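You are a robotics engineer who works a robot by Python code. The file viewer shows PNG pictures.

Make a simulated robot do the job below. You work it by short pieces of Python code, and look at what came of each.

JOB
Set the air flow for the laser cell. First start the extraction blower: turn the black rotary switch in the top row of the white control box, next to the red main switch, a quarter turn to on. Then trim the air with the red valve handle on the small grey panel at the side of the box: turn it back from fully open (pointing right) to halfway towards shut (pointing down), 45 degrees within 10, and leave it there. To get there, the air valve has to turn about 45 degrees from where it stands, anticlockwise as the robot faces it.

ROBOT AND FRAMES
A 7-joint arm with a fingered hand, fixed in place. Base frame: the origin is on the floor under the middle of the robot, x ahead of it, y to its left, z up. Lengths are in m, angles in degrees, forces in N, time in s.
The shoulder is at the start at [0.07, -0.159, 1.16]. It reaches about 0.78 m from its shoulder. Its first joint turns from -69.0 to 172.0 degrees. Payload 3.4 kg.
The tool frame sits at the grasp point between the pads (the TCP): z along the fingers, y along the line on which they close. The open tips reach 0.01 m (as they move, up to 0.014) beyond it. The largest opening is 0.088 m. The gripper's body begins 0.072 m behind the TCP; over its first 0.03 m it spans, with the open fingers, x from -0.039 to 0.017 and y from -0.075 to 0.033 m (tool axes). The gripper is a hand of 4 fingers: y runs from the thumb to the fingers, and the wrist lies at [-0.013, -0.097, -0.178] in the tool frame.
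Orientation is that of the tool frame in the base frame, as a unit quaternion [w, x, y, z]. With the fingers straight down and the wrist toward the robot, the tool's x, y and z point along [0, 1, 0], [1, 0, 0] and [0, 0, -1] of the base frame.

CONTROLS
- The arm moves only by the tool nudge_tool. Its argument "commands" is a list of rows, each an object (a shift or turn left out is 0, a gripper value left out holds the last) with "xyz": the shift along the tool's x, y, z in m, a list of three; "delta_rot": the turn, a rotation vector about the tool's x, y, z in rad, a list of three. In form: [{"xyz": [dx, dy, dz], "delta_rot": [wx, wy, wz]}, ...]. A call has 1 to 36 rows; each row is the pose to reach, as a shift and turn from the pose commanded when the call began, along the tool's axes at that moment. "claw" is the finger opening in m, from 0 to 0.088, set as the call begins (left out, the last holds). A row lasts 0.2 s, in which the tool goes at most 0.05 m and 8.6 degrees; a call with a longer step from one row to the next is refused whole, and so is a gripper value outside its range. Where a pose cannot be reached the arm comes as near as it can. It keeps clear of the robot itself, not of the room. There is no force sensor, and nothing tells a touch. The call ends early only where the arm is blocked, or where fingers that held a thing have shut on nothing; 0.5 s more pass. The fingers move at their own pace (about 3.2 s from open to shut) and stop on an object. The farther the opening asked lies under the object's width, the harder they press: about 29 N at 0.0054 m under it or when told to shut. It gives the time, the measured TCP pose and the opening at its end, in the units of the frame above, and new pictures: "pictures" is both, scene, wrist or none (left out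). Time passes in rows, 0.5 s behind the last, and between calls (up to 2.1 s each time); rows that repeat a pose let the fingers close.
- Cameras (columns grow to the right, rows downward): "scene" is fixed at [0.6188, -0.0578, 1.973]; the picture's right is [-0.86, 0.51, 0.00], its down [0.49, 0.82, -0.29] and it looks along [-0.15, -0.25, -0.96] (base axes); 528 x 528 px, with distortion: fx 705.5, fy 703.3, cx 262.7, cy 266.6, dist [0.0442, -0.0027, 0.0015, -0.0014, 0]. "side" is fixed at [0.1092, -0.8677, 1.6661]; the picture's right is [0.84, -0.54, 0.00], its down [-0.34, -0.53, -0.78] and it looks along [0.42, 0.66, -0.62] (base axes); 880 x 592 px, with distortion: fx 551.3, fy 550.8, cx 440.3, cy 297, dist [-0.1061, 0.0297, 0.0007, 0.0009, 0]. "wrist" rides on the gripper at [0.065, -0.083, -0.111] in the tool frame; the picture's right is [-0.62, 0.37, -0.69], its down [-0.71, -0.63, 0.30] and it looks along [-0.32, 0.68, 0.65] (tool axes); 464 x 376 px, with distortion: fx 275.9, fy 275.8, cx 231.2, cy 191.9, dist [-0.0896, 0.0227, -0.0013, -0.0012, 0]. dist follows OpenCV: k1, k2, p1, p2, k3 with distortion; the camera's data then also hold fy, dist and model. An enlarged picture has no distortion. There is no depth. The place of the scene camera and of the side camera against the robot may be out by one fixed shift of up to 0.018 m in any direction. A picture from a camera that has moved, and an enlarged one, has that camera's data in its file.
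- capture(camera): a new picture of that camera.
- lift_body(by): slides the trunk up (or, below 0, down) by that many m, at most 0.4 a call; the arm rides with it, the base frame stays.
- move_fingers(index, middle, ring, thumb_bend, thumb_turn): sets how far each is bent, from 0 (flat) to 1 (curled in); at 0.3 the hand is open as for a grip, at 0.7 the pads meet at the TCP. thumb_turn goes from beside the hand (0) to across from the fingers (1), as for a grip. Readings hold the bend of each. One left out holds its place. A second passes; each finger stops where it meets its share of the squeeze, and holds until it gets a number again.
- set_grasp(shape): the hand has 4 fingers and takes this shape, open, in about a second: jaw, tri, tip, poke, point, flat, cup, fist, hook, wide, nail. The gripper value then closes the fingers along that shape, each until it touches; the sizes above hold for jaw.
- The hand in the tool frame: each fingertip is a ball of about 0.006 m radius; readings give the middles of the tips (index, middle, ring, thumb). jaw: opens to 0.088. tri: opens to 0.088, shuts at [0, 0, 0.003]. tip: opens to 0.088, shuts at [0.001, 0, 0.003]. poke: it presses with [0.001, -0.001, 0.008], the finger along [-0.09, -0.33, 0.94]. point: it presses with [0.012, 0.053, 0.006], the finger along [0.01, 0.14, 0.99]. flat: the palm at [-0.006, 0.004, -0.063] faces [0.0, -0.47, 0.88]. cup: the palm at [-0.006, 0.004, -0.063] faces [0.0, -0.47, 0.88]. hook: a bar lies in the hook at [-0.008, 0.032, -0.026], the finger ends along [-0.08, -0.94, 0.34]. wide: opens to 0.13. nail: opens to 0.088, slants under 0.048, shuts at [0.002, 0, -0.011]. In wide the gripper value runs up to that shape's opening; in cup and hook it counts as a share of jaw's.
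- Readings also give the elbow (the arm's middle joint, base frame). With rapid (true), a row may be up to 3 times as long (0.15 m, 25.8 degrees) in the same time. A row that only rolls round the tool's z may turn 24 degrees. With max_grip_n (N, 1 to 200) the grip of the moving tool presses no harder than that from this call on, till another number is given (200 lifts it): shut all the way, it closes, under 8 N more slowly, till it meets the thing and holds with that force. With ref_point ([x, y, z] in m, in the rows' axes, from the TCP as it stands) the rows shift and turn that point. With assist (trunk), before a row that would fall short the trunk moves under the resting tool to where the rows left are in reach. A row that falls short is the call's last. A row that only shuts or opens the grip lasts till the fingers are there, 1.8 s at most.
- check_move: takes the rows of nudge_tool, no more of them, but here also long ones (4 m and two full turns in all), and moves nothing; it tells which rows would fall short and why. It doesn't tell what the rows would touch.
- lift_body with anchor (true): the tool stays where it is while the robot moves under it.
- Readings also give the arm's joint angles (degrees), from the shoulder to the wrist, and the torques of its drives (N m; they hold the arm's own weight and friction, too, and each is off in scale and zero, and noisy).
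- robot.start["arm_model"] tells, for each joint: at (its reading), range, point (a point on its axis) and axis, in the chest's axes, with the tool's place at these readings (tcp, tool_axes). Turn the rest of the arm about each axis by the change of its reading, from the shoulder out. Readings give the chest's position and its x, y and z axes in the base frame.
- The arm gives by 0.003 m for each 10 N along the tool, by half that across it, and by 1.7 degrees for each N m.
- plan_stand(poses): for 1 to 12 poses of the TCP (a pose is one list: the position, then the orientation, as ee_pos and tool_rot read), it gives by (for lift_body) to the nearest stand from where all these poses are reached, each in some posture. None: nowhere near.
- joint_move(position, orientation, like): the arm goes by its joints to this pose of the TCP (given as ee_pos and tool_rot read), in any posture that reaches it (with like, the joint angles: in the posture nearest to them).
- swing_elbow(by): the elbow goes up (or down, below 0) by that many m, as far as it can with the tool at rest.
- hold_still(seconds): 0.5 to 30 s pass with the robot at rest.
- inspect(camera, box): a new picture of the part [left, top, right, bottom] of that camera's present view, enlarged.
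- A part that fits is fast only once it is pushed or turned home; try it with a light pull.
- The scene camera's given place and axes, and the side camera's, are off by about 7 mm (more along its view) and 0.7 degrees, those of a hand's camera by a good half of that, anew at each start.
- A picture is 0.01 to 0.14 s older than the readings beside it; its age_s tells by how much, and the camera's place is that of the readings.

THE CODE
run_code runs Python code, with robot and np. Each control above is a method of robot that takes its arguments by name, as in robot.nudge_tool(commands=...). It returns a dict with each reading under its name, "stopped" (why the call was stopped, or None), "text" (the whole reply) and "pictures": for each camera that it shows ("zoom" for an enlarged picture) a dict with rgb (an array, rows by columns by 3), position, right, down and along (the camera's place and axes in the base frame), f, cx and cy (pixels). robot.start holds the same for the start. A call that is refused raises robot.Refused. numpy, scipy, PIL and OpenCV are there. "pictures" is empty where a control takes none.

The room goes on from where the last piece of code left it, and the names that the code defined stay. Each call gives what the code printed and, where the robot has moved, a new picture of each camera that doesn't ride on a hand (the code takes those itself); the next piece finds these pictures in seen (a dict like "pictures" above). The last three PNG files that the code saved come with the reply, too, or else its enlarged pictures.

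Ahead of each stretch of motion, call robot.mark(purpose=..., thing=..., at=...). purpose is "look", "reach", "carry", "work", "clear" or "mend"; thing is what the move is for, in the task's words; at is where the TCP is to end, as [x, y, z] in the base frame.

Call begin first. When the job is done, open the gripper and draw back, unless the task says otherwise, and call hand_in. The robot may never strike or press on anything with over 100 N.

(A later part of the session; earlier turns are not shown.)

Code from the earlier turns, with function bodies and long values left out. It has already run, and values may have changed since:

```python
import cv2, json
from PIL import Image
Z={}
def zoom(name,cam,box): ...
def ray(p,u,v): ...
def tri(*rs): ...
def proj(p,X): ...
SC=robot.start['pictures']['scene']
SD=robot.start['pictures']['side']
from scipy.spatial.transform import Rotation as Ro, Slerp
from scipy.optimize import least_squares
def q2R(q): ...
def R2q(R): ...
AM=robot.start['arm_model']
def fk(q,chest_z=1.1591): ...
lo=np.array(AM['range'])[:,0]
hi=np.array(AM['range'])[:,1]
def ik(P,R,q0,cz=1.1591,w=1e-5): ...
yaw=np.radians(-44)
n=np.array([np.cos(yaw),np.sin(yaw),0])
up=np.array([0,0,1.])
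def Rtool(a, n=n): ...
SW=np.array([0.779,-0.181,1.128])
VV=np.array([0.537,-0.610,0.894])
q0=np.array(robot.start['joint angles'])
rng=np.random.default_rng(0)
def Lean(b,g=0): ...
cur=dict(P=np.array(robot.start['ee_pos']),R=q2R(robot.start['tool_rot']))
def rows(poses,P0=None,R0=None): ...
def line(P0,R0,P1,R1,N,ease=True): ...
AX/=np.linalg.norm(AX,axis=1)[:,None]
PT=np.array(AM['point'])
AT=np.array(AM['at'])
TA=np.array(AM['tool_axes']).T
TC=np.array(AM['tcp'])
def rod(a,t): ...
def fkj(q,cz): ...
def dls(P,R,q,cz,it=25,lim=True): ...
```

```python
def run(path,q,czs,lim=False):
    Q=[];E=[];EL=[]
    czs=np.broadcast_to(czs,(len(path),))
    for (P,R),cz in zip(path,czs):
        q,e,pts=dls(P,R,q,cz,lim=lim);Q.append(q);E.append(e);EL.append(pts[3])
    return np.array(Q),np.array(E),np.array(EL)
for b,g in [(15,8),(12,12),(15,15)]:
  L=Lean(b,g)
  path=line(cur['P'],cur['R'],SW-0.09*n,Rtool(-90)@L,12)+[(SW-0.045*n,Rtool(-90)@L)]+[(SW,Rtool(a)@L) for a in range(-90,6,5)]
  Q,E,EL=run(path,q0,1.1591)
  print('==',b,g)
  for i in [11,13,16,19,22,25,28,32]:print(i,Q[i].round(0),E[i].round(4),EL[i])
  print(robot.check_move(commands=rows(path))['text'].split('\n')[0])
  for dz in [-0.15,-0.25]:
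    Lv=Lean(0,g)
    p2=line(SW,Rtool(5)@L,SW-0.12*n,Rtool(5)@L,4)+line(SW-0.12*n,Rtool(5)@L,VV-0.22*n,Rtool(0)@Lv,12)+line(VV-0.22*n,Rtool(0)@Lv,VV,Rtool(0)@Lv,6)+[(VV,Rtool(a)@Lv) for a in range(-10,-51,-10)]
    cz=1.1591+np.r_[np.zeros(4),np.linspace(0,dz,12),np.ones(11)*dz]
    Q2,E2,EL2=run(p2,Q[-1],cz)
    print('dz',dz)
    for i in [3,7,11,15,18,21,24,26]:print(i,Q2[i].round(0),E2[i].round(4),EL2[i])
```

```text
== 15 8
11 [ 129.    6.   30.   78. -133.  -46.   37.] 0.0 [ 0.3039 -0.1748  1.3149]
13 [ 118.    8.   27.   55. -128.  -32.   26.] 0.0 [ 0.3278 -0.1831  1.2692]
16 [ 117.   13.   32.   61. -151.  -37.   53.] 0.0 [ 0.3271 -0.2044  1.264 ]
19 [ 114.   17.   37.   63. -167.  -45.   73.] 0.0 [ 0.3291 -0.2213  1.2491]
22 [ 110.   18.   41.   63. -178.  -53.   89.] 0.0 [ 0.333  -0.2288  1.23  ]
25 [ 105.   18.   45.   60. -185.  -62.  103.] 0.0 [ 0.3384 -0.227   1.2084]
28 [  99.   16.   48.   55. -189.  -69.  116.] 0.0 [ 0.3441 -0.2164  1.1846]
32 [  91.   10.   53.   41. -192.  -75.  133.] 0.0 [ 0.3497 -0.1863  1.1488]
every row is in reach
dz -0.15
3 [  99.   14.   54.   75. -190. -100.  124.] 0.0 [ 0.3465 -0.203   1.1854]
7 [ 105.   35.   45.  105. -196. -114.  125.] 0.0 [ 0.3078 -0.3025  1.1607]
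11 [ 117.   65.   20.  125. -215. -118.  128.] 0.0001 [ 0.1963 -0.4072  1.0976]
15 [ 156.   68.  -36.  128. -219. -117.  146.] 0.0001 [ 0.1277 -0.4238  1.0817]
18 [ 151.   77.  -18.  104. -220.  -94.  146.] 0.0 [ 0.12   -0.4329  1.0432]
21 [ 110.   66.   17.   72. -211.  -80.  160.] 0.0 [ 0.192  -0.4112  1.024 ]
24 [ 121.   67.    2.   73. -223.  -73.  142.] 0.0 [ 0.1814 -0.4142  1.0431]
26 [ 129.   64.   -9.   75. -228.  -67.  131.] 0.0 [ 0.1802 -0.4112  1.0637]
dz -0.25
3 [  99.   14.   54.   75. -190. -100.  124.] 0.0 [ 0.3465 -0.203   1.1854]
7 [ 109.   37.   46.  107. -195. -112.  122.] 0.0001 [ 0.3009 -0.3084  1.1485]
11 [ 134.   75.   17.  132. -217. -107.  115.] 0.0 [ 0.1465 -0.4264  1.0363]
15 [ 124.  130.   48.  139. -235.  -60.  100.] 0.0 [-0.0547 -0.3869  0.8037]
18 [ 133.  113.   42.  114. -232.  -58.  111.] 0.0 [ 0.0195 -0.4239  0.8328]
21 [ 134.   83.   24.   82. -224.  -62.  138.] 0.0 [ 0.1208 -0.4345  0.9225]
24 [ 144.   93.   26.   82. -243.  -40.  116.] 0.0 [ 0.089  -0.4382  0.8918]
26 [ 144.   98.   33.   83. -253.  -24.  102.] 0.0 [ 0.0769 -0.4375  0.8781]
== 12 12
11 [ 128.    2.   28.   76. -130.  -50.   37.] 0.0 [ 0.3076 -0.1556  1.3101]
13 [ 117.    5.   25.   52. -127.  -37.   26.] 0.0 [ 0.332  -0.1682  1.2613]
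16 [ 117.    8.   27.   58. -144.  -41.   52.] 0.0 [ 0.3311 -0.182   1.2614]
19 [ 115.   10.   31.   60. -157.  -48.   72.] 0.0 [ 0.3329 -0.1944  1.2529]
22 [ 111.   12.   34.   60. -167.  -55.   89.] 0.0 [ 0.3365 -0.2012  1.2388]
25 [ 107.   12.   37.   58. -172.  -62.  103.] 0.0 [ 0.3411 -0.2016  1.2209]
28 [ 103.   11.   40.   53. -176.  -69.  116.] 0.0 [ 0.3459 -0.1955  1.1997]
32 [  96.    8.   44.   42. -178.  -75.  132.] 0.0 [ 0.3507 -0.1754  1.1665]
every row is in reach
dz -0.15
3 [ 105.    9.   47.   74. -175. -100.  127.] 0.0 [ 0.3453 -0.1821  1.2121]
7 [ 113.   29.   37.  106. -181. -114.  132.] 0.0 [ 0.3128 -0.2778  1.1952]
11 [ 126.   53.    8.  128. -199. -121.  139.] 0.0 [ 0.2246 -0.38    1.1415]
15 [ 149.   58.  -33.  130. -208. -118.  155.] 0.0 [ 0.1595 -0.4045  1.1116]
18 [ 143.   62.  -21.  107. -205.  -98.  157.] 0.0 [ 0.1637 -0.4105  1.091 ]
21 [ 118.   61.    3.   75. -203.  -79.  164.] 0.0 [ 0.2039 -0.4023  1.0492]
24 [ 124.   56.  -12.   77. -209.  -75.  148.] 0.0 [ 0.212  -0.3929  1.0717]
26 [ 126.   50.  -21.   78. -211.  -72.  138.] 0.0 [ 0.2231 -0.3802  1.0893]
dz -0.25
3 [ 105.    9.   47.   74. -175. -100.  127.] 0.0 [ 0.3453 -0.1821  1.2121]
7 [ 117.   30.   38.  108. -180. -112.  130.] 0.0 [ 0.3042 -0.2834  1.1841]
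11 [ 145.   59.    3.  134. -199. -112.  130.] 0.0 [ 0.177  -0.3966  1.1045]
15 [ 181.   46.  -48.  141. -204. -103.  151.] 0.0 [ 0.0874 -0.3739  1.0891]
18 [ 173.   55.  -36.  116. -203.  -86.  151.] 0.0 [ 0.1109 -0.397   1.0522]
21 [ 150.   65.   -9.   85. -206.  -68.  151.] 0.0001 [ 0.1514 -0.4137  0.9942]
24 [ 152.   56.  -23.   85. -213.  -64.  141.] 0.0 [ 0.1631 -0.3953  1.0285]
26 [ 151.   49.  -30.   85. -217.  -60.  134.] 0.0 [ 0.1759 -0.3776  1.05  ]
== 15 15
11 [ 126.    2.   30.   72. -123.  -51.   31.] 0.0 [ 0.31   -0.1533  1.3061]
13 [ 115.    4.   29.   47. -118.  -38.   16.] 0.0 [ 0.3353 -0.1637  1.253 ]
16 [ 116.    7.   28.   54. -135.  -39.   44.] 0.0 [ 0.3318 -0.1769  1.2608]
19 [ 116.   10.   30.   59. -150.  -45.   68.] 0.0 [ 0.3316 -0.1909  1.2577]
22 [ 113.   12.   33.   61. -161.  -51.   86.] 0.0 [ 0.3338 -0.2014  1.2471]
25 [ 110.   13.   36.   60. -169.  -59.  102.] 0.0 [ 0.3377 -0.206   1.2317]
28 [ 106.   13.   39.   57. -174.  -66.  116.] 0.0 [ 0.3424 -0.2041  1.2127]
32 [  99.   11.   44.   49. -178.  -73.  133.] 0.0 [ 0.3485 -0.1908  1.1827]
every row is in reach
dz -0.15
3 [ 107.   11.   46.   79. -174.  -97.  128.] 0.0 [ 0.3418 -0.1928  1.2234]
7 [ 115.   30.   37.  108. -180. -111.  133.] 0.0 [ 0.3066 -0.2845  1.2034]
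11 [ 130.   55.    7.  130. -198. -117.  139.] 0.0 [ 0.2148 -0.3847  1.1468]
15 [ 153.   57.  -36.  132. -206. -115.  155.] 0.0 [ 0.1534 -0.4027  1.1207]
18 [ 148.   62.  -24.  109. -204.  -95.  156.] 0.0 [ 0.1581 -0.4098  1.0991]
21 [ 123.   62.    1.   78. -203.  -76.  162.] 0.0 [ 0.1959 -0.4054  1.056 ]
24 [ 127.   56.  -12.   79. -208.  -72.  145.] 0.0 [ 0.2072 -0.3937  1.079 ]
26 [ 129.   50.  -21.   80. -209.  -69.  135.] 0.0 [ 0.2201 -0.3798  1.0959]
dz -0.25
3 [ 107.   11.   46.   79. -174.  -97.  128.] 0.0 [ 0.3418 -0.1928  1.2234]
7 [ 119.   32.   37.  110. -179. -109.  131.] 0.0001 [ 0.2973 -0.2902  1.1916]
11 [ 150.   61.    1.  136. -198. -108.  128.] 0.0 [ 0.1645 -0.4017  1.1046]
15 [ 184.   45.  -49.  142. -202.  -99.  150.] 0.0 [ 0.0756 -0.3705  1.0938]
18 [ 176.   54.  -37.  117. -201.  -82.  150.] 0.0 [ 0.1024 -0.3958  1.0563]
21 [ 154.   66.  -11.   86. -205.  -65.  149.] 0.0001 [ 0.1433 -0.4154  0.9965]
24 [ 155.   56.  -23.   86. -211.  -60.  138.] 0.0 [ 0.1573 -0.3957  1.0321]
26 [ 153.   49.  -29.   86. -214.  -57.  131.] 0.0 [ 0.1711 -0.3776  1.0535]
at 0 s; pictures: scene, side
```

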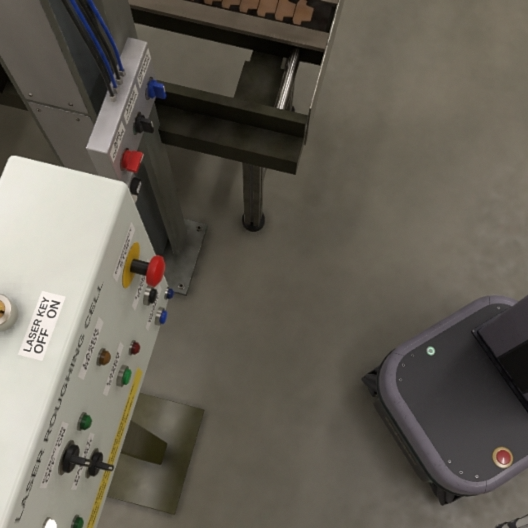

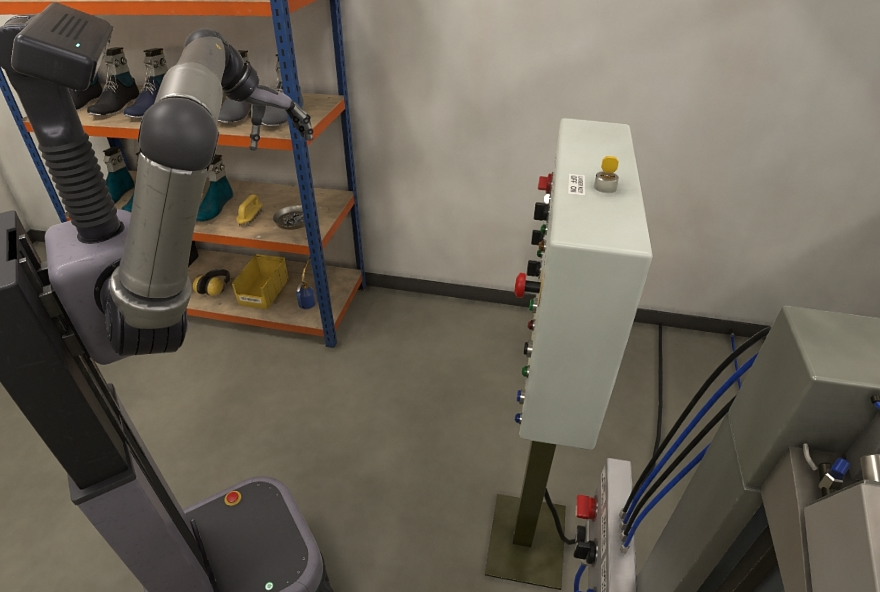

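```python
L=Lean(18,6)
pre=SW-0.10*n
for seed in [(128,2,20,80,35,45,-130),(120,18,45,80,25,42,-150),(110,28,65,80,10,42,-160)]:
    qB,e,pts=dls(pre,Rtool(-90)@L,np.array(seed,float),1.1591)
    print('qB',qB.round(0),e,pts[3])
    prevR=cur['R'];prevP=cur['P'];tot=0;ln=0
    for s in np.linspace(0,1,9):
        p,R,pts,_=fkj(q0+(qB-q0)*s,1.1591);tot+=np.degrees(Ro.from_matrix(prevR.T@R).magnitude());ln+=np.linalg.norm(p-prevP);prevR=R;prevP=p
        print(round(s,2),p,'dist',round((SW-p)@n,3),'z',R[:,2].round(2))
    print(tot,ln,np.linalg.norm(pre-cur['P']))
    path=[(SW-0.05*n,Rtool(-90)@L)]+[(SW,Rtool(a)@L) for a in range(-90,11,5)]
    Q,E,EL=run(path,qB,1.1591)
    for i in [0,1,4,7,10,13,16,19,21]:print(i,Q[i].round(0),E[i].round(4),EL[i])
```

```text
qB [ 133.    2.   23.   81.   52.   39. -137.] 1.5477370707667913e-05 [ 0.2915 -0.1568  1.3329]
0.0 [0.3848 0.0967 1.2623] dist 0.477 z [-0. -0. -1.]
0.12 [0.3885 0.1262 1.2267] dist 0.494 z [-0.15 -0.01 -0.99]
0.25 [0.4071 0.1539 1.2072] dist 0.5 z [-0.16  0.06 -0.98]
0.38 [0.4472 0.1738 1.1975] dist 0.485 z [-0.04  0.19 -0.98]
0.5 [0.5085 0.1755 1.1912] dist 0.442 z [ 0.18  0.29 -0.94]
0.62 [0.5825 0.1479 1.1824] dist 0.37 z [ 0.47  0.25 -0.85]
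0.75 [0.6522 0.0855 1.1677] dist 0.276 z [ 0.7   0.01 -0.71]
0.88 [ 0.6982 -0.0065  1.1479] dist 0.179 z [ 0.76 -0.37 -0.54]
1.0 [ 0.7071 -0.1115  1.128 ] dist 0.1 z [ 0.61 -0.73 -0.31]
167.91889537690656 0.5795365798570791 0.40690437251567857
0 [ 128.    4.   21.   70.   53.   32. -142.] 0.0 [ 0.3068 -0.1671  1.3111]
1 [ 121.    5.   18.   56.   60.   25. -152.] 0.0 [ 0.3235 -0.1717  1.2806]
4 [ 120.   12.   27.   62.   30.   32. -121.] 0.0 [ 0.3229 -0.2017  1.2746]
7 [ 116.   17.   34.   65.   11.   41. -102.] 0.0 [ 0.3252 -0.2251  1.257 ]
10 [111.  20.  39.  65.  -1.  51. -86.] 0.0 [ 0.3296 -0.2354  1.2355]
13 [106.  20.  43.  62.  -9.  60. -72.] 0.0 [ 0.3357 -0.2345  1.2119]
16 [100.  18.  47.  56. -13.  68. -59.] 0.0 [ 0.3423 -0.2237  1.1861]
19 [ 93.  14.  50.  46. -15.  74. -47.] 0.0 [ 0.3479 -0.2021  1.1574]
21 [ 89.   9.  53.  36. -15.  76. -39.] 0.0 [ 0.3496 -0.1789  1.1355]
qB [ 123.   17.   45.   81.   42.   52. -153.] 4.328333430129717e-08 [ 0.3098 -0.2186  1.2935]
0.0 [0.3848 0.0967 1.2623] dist 0.477 z [-0. -0. -1.]
0.12 [0.3861 0.134  1.239 ] dist 0.501 z [-0.13  0.03 -0.99]
0.25 [0.4036 0.168  1.2351] dist 0.512 z [-0.1   0.16 -0.98]
0.38 [0.4447 0.1913 1.243 ] dist 0.499 z [ 0.05  0.34 -0.94]
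0.5 [0.5097 0.1923 1.2525] dist 0.453 z [ 0.31  0.47 -0.83]
0.62 [0.589  0.1598 1.2509] dist 0.373 z [ 0.62  0.4  -0.68]
0.75 [0.6623 0.0903 1.2282] dist 0.272 z [ 0.83  0.09 -0.55]
0.88 [ 0.7063 -0.0068  1.1838] dist 0.173 z [ 0.82 -0.35 -0.45]
1.0 [ 0.7071 -0.1115  1.128 ] dist 0.1 z [ 0.61 -0.73 -0.31]
191.71288157377393 0.6202379764038946 0.40690437251567857
0 [ 120.   17.   44.   70.   44.   44. -158.] 0.0 [ 0.3178 -0.2209  1.2769]
1 [ 114.   16.   43.   56.   49.   34. -166.] 0.0 [ 0.3288 -0.2143  1.2544]
4 [ 112.   21.   48.   62.   25.   37. -139.] 0.0 [ 0.3261 -0.2387  1.2436]
7 [ 107.   25.   55.   65.    5.   43. -118.] 0.0 [ 0.3261 -0.2564  1.2222]
10 [ 102.   27.   60.   65.   -9.   50. -100.] 0.0 [ 0.3282 -0.2628  1.1989]
13 [ 96.  26.  64.  62. -20.  57. -84.] 0.0 [ 0.3325 -0.2581  1.1764]
16 [ 91.  23.  67.  56. -27.  65. -69.] 0.0 [ 0.3383 -0.2428  1.1545]
19 [ 86.  17.  70.  46. -30.  71. -54.] 0.0 [ 0.344  -0.2159  1.1326]
21 [ 83.  12.  72.  36. -32.  73. -44.] 0.0 [ 0.3466 -0.188   1.1178]
qB [ 112.   24.   64.   81.   34.   60. -165.] 1.6728606583169896e-05 [ 0.3212 -0.2494  1.2474]
0.0 [0.3848 0.0967 1.2623] dist 0.477 z [-0. -0. -1.]
0.12 [0.383  0.1412 1.2455] dist 0.509 z [-0.11  0.06 -0.99]
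0.25 [0.3978 0.18   1.2514] dist 0.525 z [-0.07  0.22 -0.97]
0.38 [0.438  0.2051 1.2714] dist 0.513 z [ 0.1   0.44 -0.89]
0.5 [0.5052 0.2039 1.2921] dist 0.464 z [ 0.38  0.59 -0.72]
0.62 [0.5888 0.1657 1.2952] dist 0.378 z [ 0.7   0.48 -0.53]
0.75 [0.6658 0.09   1.2664] dist 0.27 z [ 0.9   0.12 -0.43]
0.88 [ 0.7101 -0.0097  1.2055] dist 0.169 z [ 0.85 -0.35 -0.38]
1.0 [ 0.7071 -0.1115  1.128 ] dist 0.1 z [ 0.61 -0.73 -0.31]
211.21980006867895 0.668844894127498 0.40690437251567857
0 [ 110.   24.   64.   70.   35.   51. -170.] 0.0 [ 0.3251 -0.2479  1.2372]
1 [ 106.   21.   64.   56.   39.   41. -177.] 0.0 [ 0.3327 -0.2356  1.2236]
4 [ 103.   26.   67.   62.   19.   41. -153.] 0.0 [ 0.3283 -0.2578  1.2096]
7 [  98.   29.   73.   65.    0.   43. -131.] 0.0 [ 0.3261 -0.2714  1.1869]
10 [  92.   30.   79.   65.  -16.   48. -111.] 0.0 [ 0.3261 -0.2746  1.1631]
13 [ 87.  29.  82.  62. -29.  54. -93.] 0.0 [ 0.3286 -0.2675  1.1419]
16 [ 83.  25.  85.  56. -38.  61. -76.] 0.0 [ 0.3335 -0.25    1.1237]
19 [ 80.  19.  87.  46. -44.  67. -60.] 0.0 [ 0.3396 -0.2206  1.1085]
21 [ 78.  13.  89.  36. -46.  70. -49.] 0.0 [ 0.3432 -0.191   1.1007]
at 0 s; pictures: none, as the robot has not moved
```

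```python
L=Lean(18,6)
pre=SW-0.10*n
qB,e,pts=dls(pre,Rtool(-90)@L,np.array((128,2,20,80,35,45,-130),float),1.1591)
robot.mark(purpose='reach',thing='black rotary switch of the extraction blower',at=pre.tolist())
r=robot.joint_move(position=pre.tolist(),orientation=R2q(Rtool(-90)@L),like=qB.tolist())
print(r['text'])
cur=dict(P=pre.copy(),R=Rtool(-90)@L)
r1=r
w=robot.capture(camera='wrist');W1=w['pictures']['wrist']
Image.fromarray(W1['rgb']).resize((928,752),Image.LANCZOS).save('w1.png')
```

```text
t: 4.7
ee_pos: [0.7067, -0.1095, 1.1272]
tool_rot: [0.529, 0.331, 0.738, -0.257]
finger_gap: 0.0877
shape: jaw
bend: [0.3, 0.3, 0.3, 0.3, 0.97]
fingertips: [[0.0048, 0.0489, 0.0015], [-0.009, 0.0499, 0.0031], [-0.0223, 0.0504, -0.0007], [0.0001, -0.05, 0.001]]
joint angles: [134.1, 0.5, 21.8, 81.0, 52.1, 38.4, -135.4]
joint torques: [13.2, 0.68, 2.12, -3.42, -0.19, 0.31, -0.1]
elbow: [0.2893, -0.1489, 1.3352]
trunk travel left (down, up): [-0.783, 0.057]
chest position: [0.0016, -0.0014, 1.16]
chest axes: [[1.0, 0.0, -0.0009], [0.0, 1.0, 0.0006], [0.0009, -0.0006, 1.0]]
at 5 s; pictures: scene, side, w1.png
```

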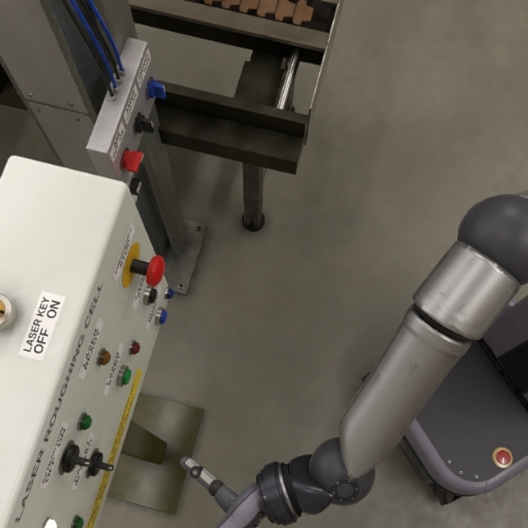

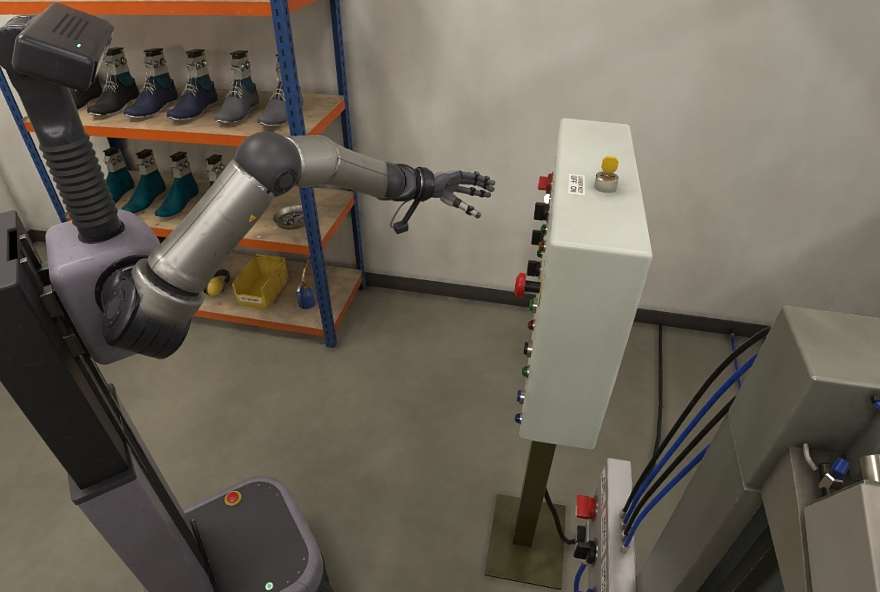

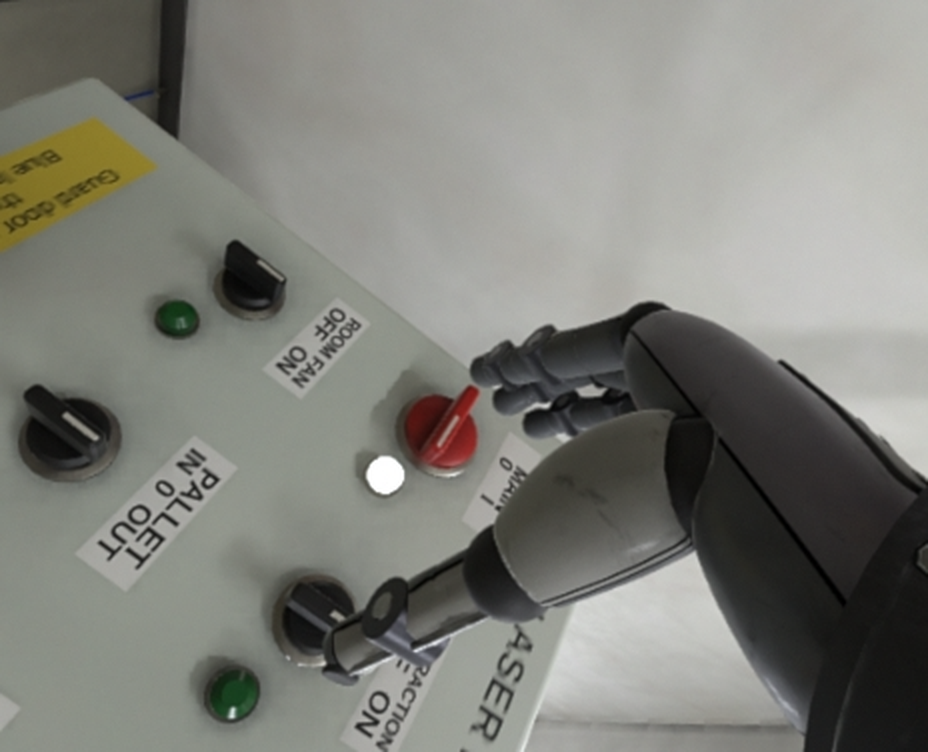

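```python
def tips(r):
    return np.array(r['ee_pos'])+np.array(r['fingertips'])@q2R(r['tool_rot']).T
def mark_img(name,pts,col=(0,255,0)):
    p=Z[name];im=p['rgb'].copy()
    for u,v in proj(p,pts): cv2.drawMarker(im,(int(round(u)),int(round(v))),col,cv2.MARKER_CROSS,10,1)
    Image.fromarray(im).save(name+'.png');print(name,proj(p,pts).round(1).tolist())
print(w.get('ee_pos'),w.get('tool_rot'),w['text'])
zoom('w1_sw','wrist',[85,266,205,376])
zoom('side_h1','side',[460,165,560,235]);mark_img('side_h1',tips(r1))
zoom('sc_h1','scene',[160,430,240,510]);mark_img('sc_h1',tips(r1))
print(proj(Z['side_hand'],tips(robot.start)),proj(W1,tips(r1))*2)
```

```text
None None taken
w1_sw (380, 464, 3) 865.6 516.5 -234.7
side_h1 (587, 880, 3) 4527.9 -137.6 1097.2
side_h1 [[312.7, 280.8], [340.0, 236.0], [346.4, 183.9], [225.1, 449.6]]
sc_h1 (528, 528, 3) 4673.4 676.7 -1079.3
sc_h1 [[-10.4, 642.8], [-55.7, 643.5], [-72.9, 652.8], [183.7, 77.9]]
[[620.7729 396.6706]
 [639.6262 414.3094]
 [654.5177 416.5687]
 [339.0926 463.8051]] [[483.9196 365.4359]
 [505.9472 394.2724]
 [537.1461 417.1571]
 [342.706  656.8882]]
at 5 s; pictures: w1_sw.png, side_h1.png, sc_h1.png
```

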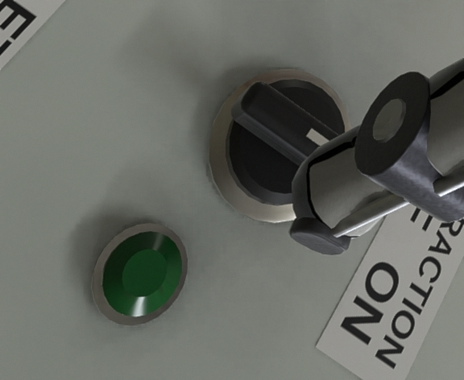

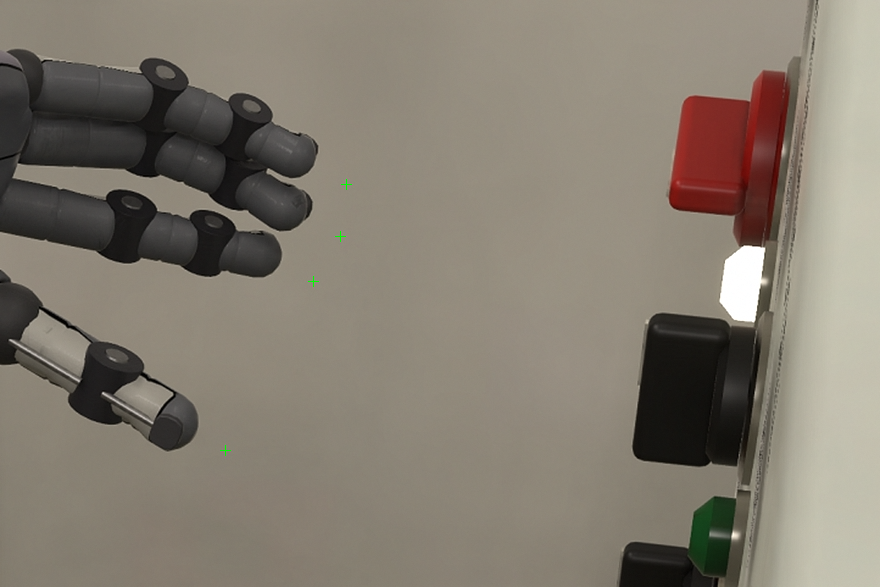

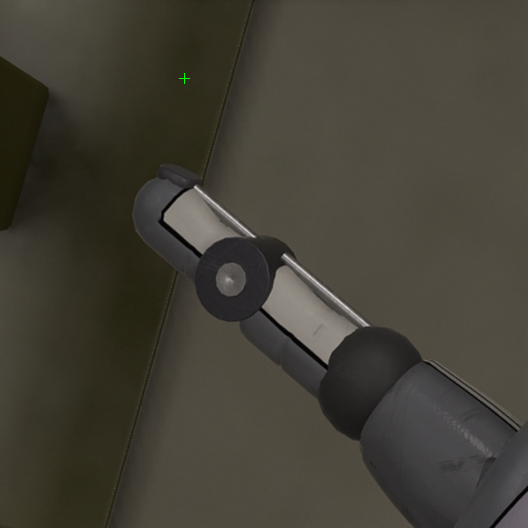

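```python
zoom('w1_pal','wrist',[0,180,130,305]);zoom('w1_main','wrist',[170,165,290,265]);zoom('sc_sw2','scene',[36,414,120,498])
```

```text
w1_pal (380, 464, 3) 784.2 728.5 34.9
w1_main (380, 464, 3) 1038.0 236.3 101.5
sc_sw2 (528, 528, 3) 4454.9 1420.2 -925.5
at 5 s; pictures: w1_pal.png, w1_main.png, sc_sw2.png
```

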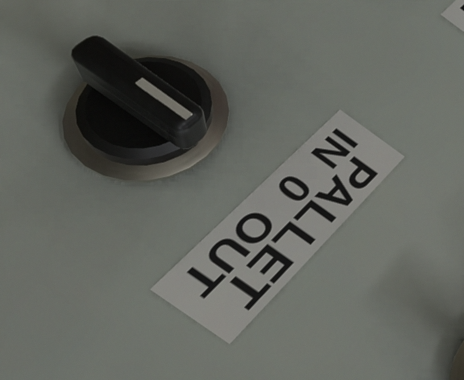

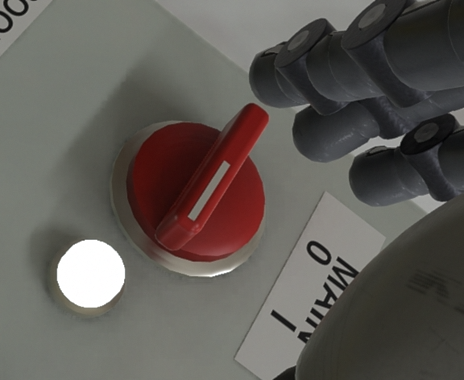

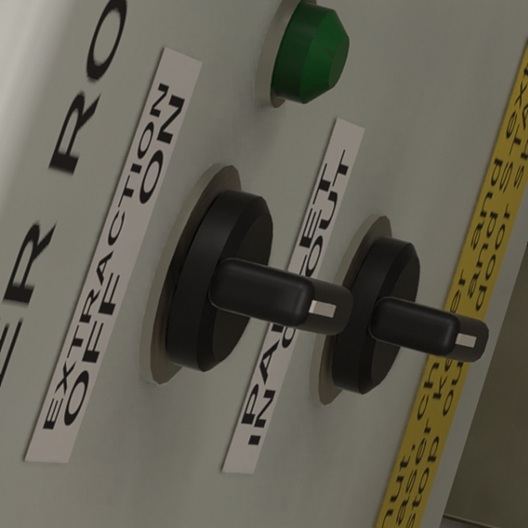

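```python
Z['SC']=SC;Z['SD']=SD
def camkind(nm):
    if nm.startswith('sc') or nm=='SC':return 0
    if nm.startswith('side') or nm=='SD':return 1
    return 2
def corr(nm,c):
    p=dict(Z[nm]);k=camkind(nm);M=np.stack([p['right'],p['down'],p['along']],1)
    p['position']=p['position']+M@c[6*k:6*k+3]+(c[18:21] if k<2 else 0)
    M=M@Ro.from_rotvec(c[6*k+3:6*k+6]).as_matrix();p['right'],p['down'],p['along']=M.T
    return p
T1=tips(r1);T0=tips(robot.start)
known=[('side_h1',T1[0],(257,254),4),('side_h1',T1[1],(284,207),4),('side_h1',T1[2],(293,154),4),('side_h1',T1[3],(172,420),4),('sc_h1',T1[3],(165,209),4),
('side_hand',T0[3],(299,448),4),('side_hand',T0[2],(615,399),5),('w1_main',T1[0],(279,78),4),('w1_main',T1[1],(322,133),4),('w1_main',T1[2],(378,177),4),('w1_sw',T1[3],(333,200),8)]
# points in the box frame (right, up, out) as functions of parameters
names=['ox','oy','oz','yaw','h','m0','m1','pu','pw','pt','pb','ew','et','eb','ph','pm0','pm1','gr','gu','gh','mr','mu','mh','vr','vu','vh','vm','cr','cu','ch','cb','br','bu','bb']
x0=dict(ox=.78,oy=-.21,oz=1.12,yaw=np.radians(-44),h=.03,m0=0.002,m1=.017,pu=-.08,pw=.03,pt=-.035,pb=-.05,ew=.035,et=.045,eb=.025,ph=.03,pm0=0.002,pm1=.017,gr=.04,gu=0,gh=.015,mr=-.08,mu=0,mh=.03,vr=.48,vu=-.23,vh=-.09,vm=.016,cr=.45,cu=-.15,ch=-.12,cb=-.15,br=.3,bu=.11,bb=-.13)
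def boxpts(d):
    return {'pl_bl':(-d['pw'],d['pb'],0),'pl_tl':(-d['pw'],d['pt'],0),'pl_tr':(d['pw'],d['pt'],0),'pl_br':(d['pw'],d['pb'],0),
    'el_bl':(-d['ew'],d['eb'],0),'el_tl':(-d['ew'],d['et'],0),'el_tr':(d['ew'],d['et'],0),'el_br':(d['ew'],d['eb'],0),
    'pm0':(0,d['pu']+d['m0'],d['ph']),'pm1':(0,d['pu']+d['pm1'],d['ph']),'em0':(0,d['m0'],d['h']),'em1':(0,d['m1'],d['h']),'ec':(0,0,d['h']-0.001),
    'g':(d['gr'],d['gu'],d['gh']),'mm':(d['mr'],d['mu'],d['mh']),'v0':(d['vr'],d['vu'],d['vh']),'v1':(d['vr']+d['vm'],d['vu'],d['vh']),
    'cf':(d['cr'],d['cu'],d['ch']),'cb':(d['cr'],d['cu'],d['cb']),'bf':(d['br'],d['bu'],-0.003),'bb':(d['br'],d['bu'],d['bb'])}
obs=[('w1_pal','pl_bl',(341,110),1.5),('w1_pal','pl_tl',(405,156),1.5),('w1_pal','pl_tr',(229,344),1.5),('w1_pal','pl_br',(151,291),1.5),
('sc_sw2','pl_tl',(222,471),2),('sc_sw2','pl_bl',(253,473),2),('sc_sw2','pl_tr',(337,118),2),('sc_sw2','pl_br',(364,127),2),
('w1_sw','el_br',(316,346),1.5),('sc_sw2','el_br',(202,62),2),('sc_sw2','el_tr',(166,47),2),('sc_sw2','el_tl',(24,461),2),('sc_sw2','el_bl',(66,463),2),
('w1_pal','pm0',(139,81),1.5),('w1_pal','pm1',(189,117),1.5),('sc_sw2','pm1',(457,340),2),('sc_sw2','pm0',(476,342),2),
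('w1_sw','em0',(309,133),1.5),('sc_sw2','em1',(311,307),2),('sc_sw2','em0',(335,311),2),('side_sw2','em1',(390,328),3),('side_sw2','em0',(382,398),3),('side_sw2','ec',(385,404),4),
('w1_sw','g',(145,273),2),('sc_sw2','g',(340,47),3),('side_h1','g',(692,533),3),('w1_main','mm',(192,218),2),('side_sw2','mm',(416,178),3),
('sc_v2','v1',(399,168),4),('sc_v2','v0',(365,268),4),('side_v2','v1',(307,340),3),('side_v2','v0',(309,252),3),
('sc_v','cf',(146,282),4),('side_v','cf',(458,37),4),('sc_v','cb',(37,254),4),('side_v','cb',(550,51),4),
('SC','bf',(127,184),2),('SD','bf',(553,249),2),('SC','bb',(11,156),2),('SD','bb',(652,256),2)]
def frame(d):
    nn=np.array([np.cos(d['yaw']),np.sin(d['yaw']),0]);return np.array([d['ox'],d['oy'],d['oz']]),np.stack([np.cross(nn,up),up,-nn],1)
sig=np.r_[[.004,.004,.007],[np.radians(.45)]*3,[.004,.004,.007],[np.radians(.45)]*3,[.0025,.0025,.004],[np.radians(.3)]*3,[.009]*3]
def solve():
    global C,D,O,F,sol
    xx=np.array([x0[k] for k in names])
    def res(x):
        c=x[:21];d=dict(zip(names,x[21:]));O,F=frame(d);B=boxpts(d);cams={}
        out=[c/sig,(x[21:]-xx)/0.5]
        for nm,X,uv,s in known+[(a,O+F@np.array(B[b]),c_,s) for a,b,c_,s in obs]:
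            if nm not in cams:cams[nm]=corr(nm,c)
            out.append((proj(cams[nm],X)[0]-uv)/s)
        return np.concatenate(out)
    sol=least_squares(res,np.r_[np.zeros(21),xx],x_scale=0.01,diff_step=None)
    C=sol.x[:21];D=dict(zip(names,sol.x[21:]));O,F=frame(D)
    sd=np.sqrt(np.diag(np.linalg.inv(sol.jac.T@sol.jac)))
    print('cost',sol.cost,(C/sig).round(1));print({k:(round(float(v),4),round(float(s),4)) for (k,v),s in zip(D.items(),sd[21:])},np.degrees(D['yaw']))
    rr=sol.fun[21+len(names):].reshape(-1,2)
    for o,e in zip(known+obs,rr):
        if np.abs(e).max()>1.5:print(o[0],o[1],e)
solve()
print('valve mark',O+F@np.array(boxpts(D)['v0']))
```

```text
cost 24.29309851696541 [-0.3 -0.5 -0.1  2.3  1.  -0.8 -0.1  0.   0.4 -0.4  0.9  0.5 -0.1 -0.7
 -1.5  0.4 -0.8 -1.   0.1 -0.8  0. ]
{'ox': (0.7837, 0.0007), 'oy': (-0.2155, 0.0006), 'oz': (1.1334, 0.0011), 'yaw': (-0.7814, 0.0043), 'h': (0.0279, 0.0004), 'm0': (0.0013, 0.001), 'm1': (0.0172, 0.0011), 'pu': (-0.1344, 0.0009), 'pw': (0.0349, 0.0002), 'pt': (-0.0714, 0.0011), 'pb': (-0.0967, 0.0012), 'ew': (0.035, 0.0002), 'et': (0.0618, 0.0016), 'eb': (0.0371, 0.0011), 'ph': (0.0278, 0.0004), 'pm0': (0.002, 0.5), 'pm1': (0.0175, 0.0012), 'gr': (0.0438, 0.0004), 'gu': (-0.0112, 0.001), 'gh': (0.0111, 0.0005), 'mr': (-0.0958, 0.0009), 'mu': (0.0008, 0.0011), 'mh': (0.0277, 0.0009), 'vr': (0.4746, 0.0017), 'vu': (-0.2188, 0.0024), 'vh': (-0.0964, 0.0016), 'vm': (0.0156, 0.0006), 'cr': (0.4402, 0.0018), 'cu': (-0.1363, 0.0025), 'ch': (-0.1253, 0.0017), 'cb': (-0.1583, 0.0017), 'br': (0.2977, 0.0021), 'bu': (0.1168, 0.0027), 'bb': (-0.1387, 0.002)} -44.77226970165943
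w1_sw g [-0.8088  1.9475]
sc_sw2 g [-0.773   2.9958]
SD bf [-1.6187 -1.4018]
valve mark [ 0.5179 -0.6203  0.9147]
at 5 s; pictures: none, as the robot has not moved
```

```python
n=-F[:,2];rt=F[:,0];OS=O.copy()
cur=dict(P=np.array(r1['ee_pos']),R=q2R(r1['tool_rot']))
def knob(Oc,a,out,L,dx=0.0,dy=0.0):
    K=Rtool(a,n);return Oc+K@np.array([dx,dy,-out]),K@L
for b,g in [(10,0),(12,3),(14,4)]:
    L=Lean(b,g)
    path=line(cur['P'],cur['R'],*knob(OS,-90,0.025,L,0.007),10)+[knob(OS,a,0.025,L,0.007) for a in range(-85,16,5)]
    Q,E,EL=run(path,np.array(r1['joint angles']),1.1591)
    print(b,g,Q[9].round(0),Q[-4].round(0),Q[-1].round(0),E.max())
    print(robot.check_move(commands=rows(path))['text'])
```

```text
10 0 [ 124.   12.   20.   69.   23.   30. -126.] [ 88.   8.  51.  34. -15.  79. -50.] [ 80.  -4.  54.   9. -13.  75. -38.] 0.010221392443864066
would fall short: row 31 (row 31: the arm is stretched; short by 0.003 m and 5.0 degrees; the last pose is in reach with the trunk moved by -0.05 m; with assist the robot looks for a place from which the rows are in reach)
fingertips at the last pose, as now bent (base frame): [[0.766, -0.201, 1.185], [0.759, -0.213, 1.182], [0.749, -0.223, 1.179], [0.781, -0.187, 1.088]]
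12 3 [ 124.    9.   18.   66.   34.   30. -131.] [ 92.  11.  49.  42. -11.  79. -50.] [ 82.  -2.  53.  14. -11.  74. -38.] 5.047131381826334e-05
every row is in reach
fingertips at the last pose, as now bent (base frame): [[0.768, -0.203, 1.185], [0.762, -0.215, 1.182], [0.752, -0.225, 1.179], [0.779, -0.185, 1.088]]
14 4 [ 124.    8.   17.   65.   40.   28. -134.] [ 93.  13.  49.  46. -12.  78. -49.] [ 86.   5.  53.  27. -12.  79. -38.] 4.729843663846588e-05
every row is in reach
fingertips at the last pose, as now bent (base frame): [[0.769, -0.203, 1.185], [0.763, -0.215, 1.182], [0.753, -0.225, 1.179], [0.778, -0.185, 1.088]]
at 5 s; pictures: scene, side
```

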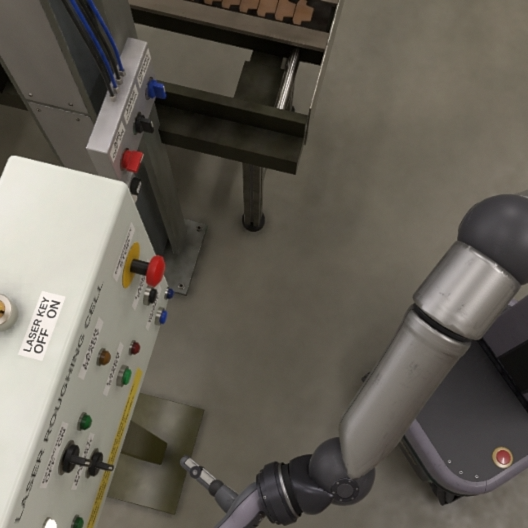

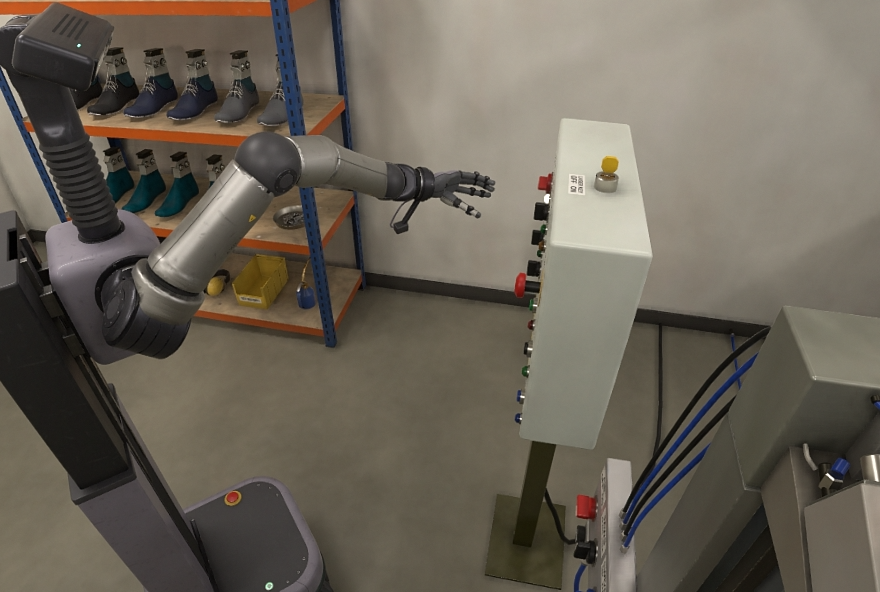

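```python
L=Lean(12,3)
def go(path,**kw):
    global cur
    r=robot.nudge_tool(commands=rows(path),**kw)
    cur=dict(P=path[-1][0].copy(),R=path[-1][1].copy())
    print(r['text'])
    print('err (r,u,out)',F.T@(np.array(r['ee_pos'])-cur['P']),'rot',np.degrees(F.T@Ro.from_matrix(q2R(r['tool_rot'])@cur['R'].T).as_rotvec()))
    return r
def bez(Ps,R0,R1,N,rend=1.0):
    from math import comb
    sl=Slerp([0,1],Ro.from_matrix([R0,R1]));m=len(Ps)-1
    ts=np.linspace(0,1,400);pts=sum(np.outer(comb(m,i)*ts**i*(1-ts)**(m-i),Ps[i]) for i in range(m+1))
    arc=np.r_[0,np.cumsum(np.linalg.norm(np.diff(pts,axis=0),axis=1))];arc/=arc[-1];out=[]
    for k in range(1,N+1):
        s=k/N;s=0.3*s+0.7*(3*s*s-2*s**3)
        out.append((np.array([np.interp(s,arc,pts[:,j]) for j in range(3)]),sl(min(1,s/rend)).as_matrix()))
    return out
Pg,Rg=knob(OS,-90,0.027,L,0.007)
path=bez([cur['P'],Pg-0.065*n,Pg-0.04*n,Pg],cur['R'],Rg,11,0.8)
robot.mark(purpose='reach',thing='black rotary switch of the extraction blower',at=Pg.tolist())
r2=go(path,claw=0.034)
def show(nm,cam,box,pts=None):
    zoom(nm,cam,box)
    if pts is not None:
        p=corr(nm,C);im=Z[nm]['rgb'].copy()
        for u,v in proj(p,pts): cv2.drawMarker(im,(int(round(u)),int(round(v))),(0,255,0),cv2.MARKER_CROSS,8,1)
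        Image.fromarray(im).save(nm+'.png');print(nm,proj(p,pts).round(1).tolist())
pts=np.vstack([tips(r2),OS-0.0279*n])
show('w2','wrist',[150,170,290,290],pts);show('side_h2','side',[510,185,570,235],pts);show('sc_h2','scene',[36,414,130,508],pts)
```

```text
t: 7.4
ee_pos: [0.7658, -0.1985, 1.1265]
tool_rot: [0.572, 0.313, 0.712, -0.26]
finger_gap: 0.0338
shape: jaw
bend: [0.55, 0.54, 0.54, 0.54, 1.0]
fingertips: [[0.0049, 0.0231, 0.0028], [-0.0089, 0.0231, 0.0031], [-0.0232, 0.0248, 0.0002], [0.0, -0.0227, 0.0025]]
joint angles: [124.8, 7.5, 16.2, 66.9, 34.5, 29.4, -129.6]
joint torques: [13.73, 0.18, 2.06, -4.07, -0.26, 0.32, -0.04]
elbow: [0.3144, -0.1896, 1.2937]
joints allow a turn about the tool's z of: [90.0, -10.0]
trunk travel left (down, up): [-0.783, 0.057]
chest position: [0.0019, -0.0018, 1.16]
chest axes: [[1.0, 0.0, -0.0011], [0.0, 1.0, 0.0009], [0.0011, -0.0009, 1.0]]
err (r,u,out) [ 0.0006  0.0001 -0.0023] rot [-0.1543 -0.3195  0.0657]
w2 (380, 464, 3) 859.2 267.4 68.5
w2 [[262.8, 135.7], [303.0, 182.1], [356.3, 219.0], [178.4, 341.7], [280.8, 252.4]]
side_h2 (587, 880, 3) 6337.4 -714.5 1302.2
side_h2 [[408.4, 312.3], [436.5, 244.4], [449.0, 162.1], [380.9, 420.2], [369.4, 308.4]]
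sc_h2 (528, 528, 3) 3985.4 1270.2 -828.0
sc_h2 [[248.2, 383.0], [217.5, 377.3], [195.3, 384.7], [322.8, 160.9], [298.8, 278.3]]
at 7 s; pictures: scene, side, w2.png, side_h2.png, sc_h2.png
```

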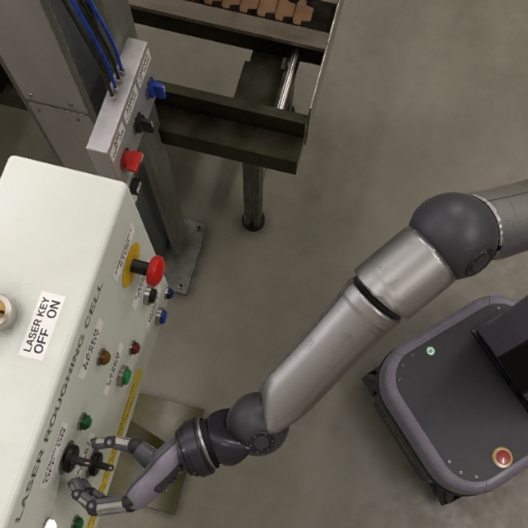

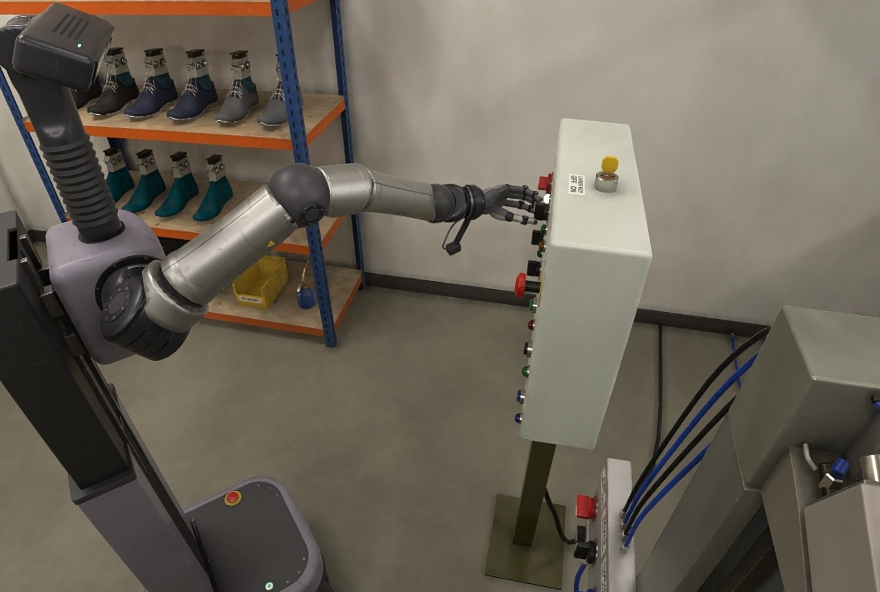

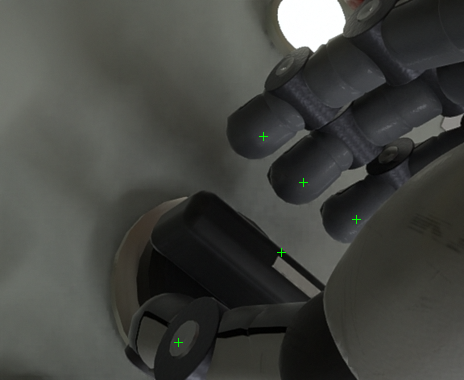

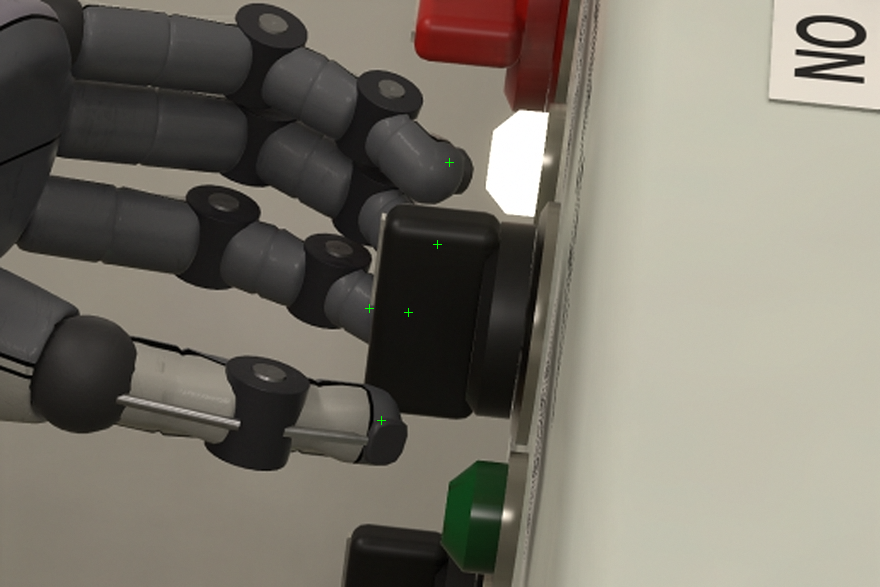

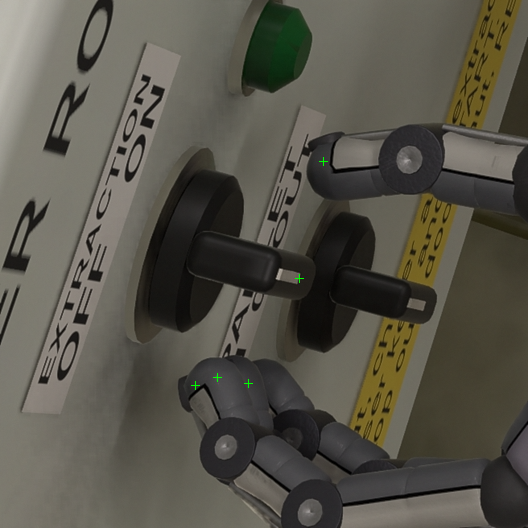

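```python
L=Lean(11,1)
Pg,Rg=knob(OS,-90,0.0212,L,0.007)
robot.mark(purpose='reach',thing='black rotary switch of the extraction blower',at=Pg.tolist())
path=line(cur['P'],cur['R'],Pg,Rg,2)+[(Pg,Rg)]*3
r3=go(path,claw=0.0,max_grip_n=25)
pts=np.vstack([tips(r3),OS-0.0279*n])
show('w3','wrist',[150,190,290,310]);show('side_h3','side',[510,185,570,235],pts);show('sc_h3','scene',[36,414,130,508],pts)
print(robot.check_move(commands=rows([knob(OS,a,0.0212,L,0.007) for a in range(-85,11,5)]))['text'])
```

```text
t: 9.5
ee_pos: [0.7687, -0.202, 1.1274]
tool_rot: [0.585, 0.3, 0.711, -0.251]
finger_gap: 0.0047
shape: jaw
bend: [0.69, 0.7, 0.69, 0.67, 1.0]
fingertips: [[0.0049, 0.0078, 0.0043], [-0.0091, 0.0078, 0.0004], [-0.0241, 0.0068, 0.0], [0.0005, -0.0092, 0.0023]]
joint angles: [124.0, 9.5, 17.4, 66.7, 28.0, 28.8, -126.9]
joint torques: [15.91, 0.02, 2.13, -4.58, -0.24, 0.86, -0.11]
elbow: [0.3137, -0.1966, 1.2949]
joints allow a turn about the tool's z of: [90.0, -10.0]
trunk travel left (down, up): [-0.783, 0.057]
chest position: [0.0022, 0.0001, 1.159]
chest axes: [[1.0, -0.0001, -0.0015], [0.0001, 1.0, 0.0008], [0.0015, -0.0008, 1.0]]
err (r,u,out) [ 0.001   0.001  -0.0011] rot [ 0.0336 -0.2794  0.1489]
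w3 (380, 464, 3) 852.4 267.4 5.7
side_h3 (587, 880, 3) 6337.4 -714.5 1302.2
side_h3 [[432.2, 357.0], [435.2, 279.9], [460.1, 205.1], [419.4, 381.9], [369.4, 308.4]]
sc_h3 (528, 528, 3) 3985.4 1270.2 -828.0
sc_h3 [[249.0, 299.6], [237.5, 298.6], [209.8, 287.3], [277.4, 217.6], [298.8, 278.3]]
every row is in reach
fingertips at the last pose, as now bent (base frame): [[0.779, -0.197, 1.143], [0.769, -0.207, 1.142], [0.76, -0.218, 1.138], [0.777, -0.197, 1.127]]
at 9 s; pictures: scene, side, w3.png, side_h3.png, sc_h3.png
```

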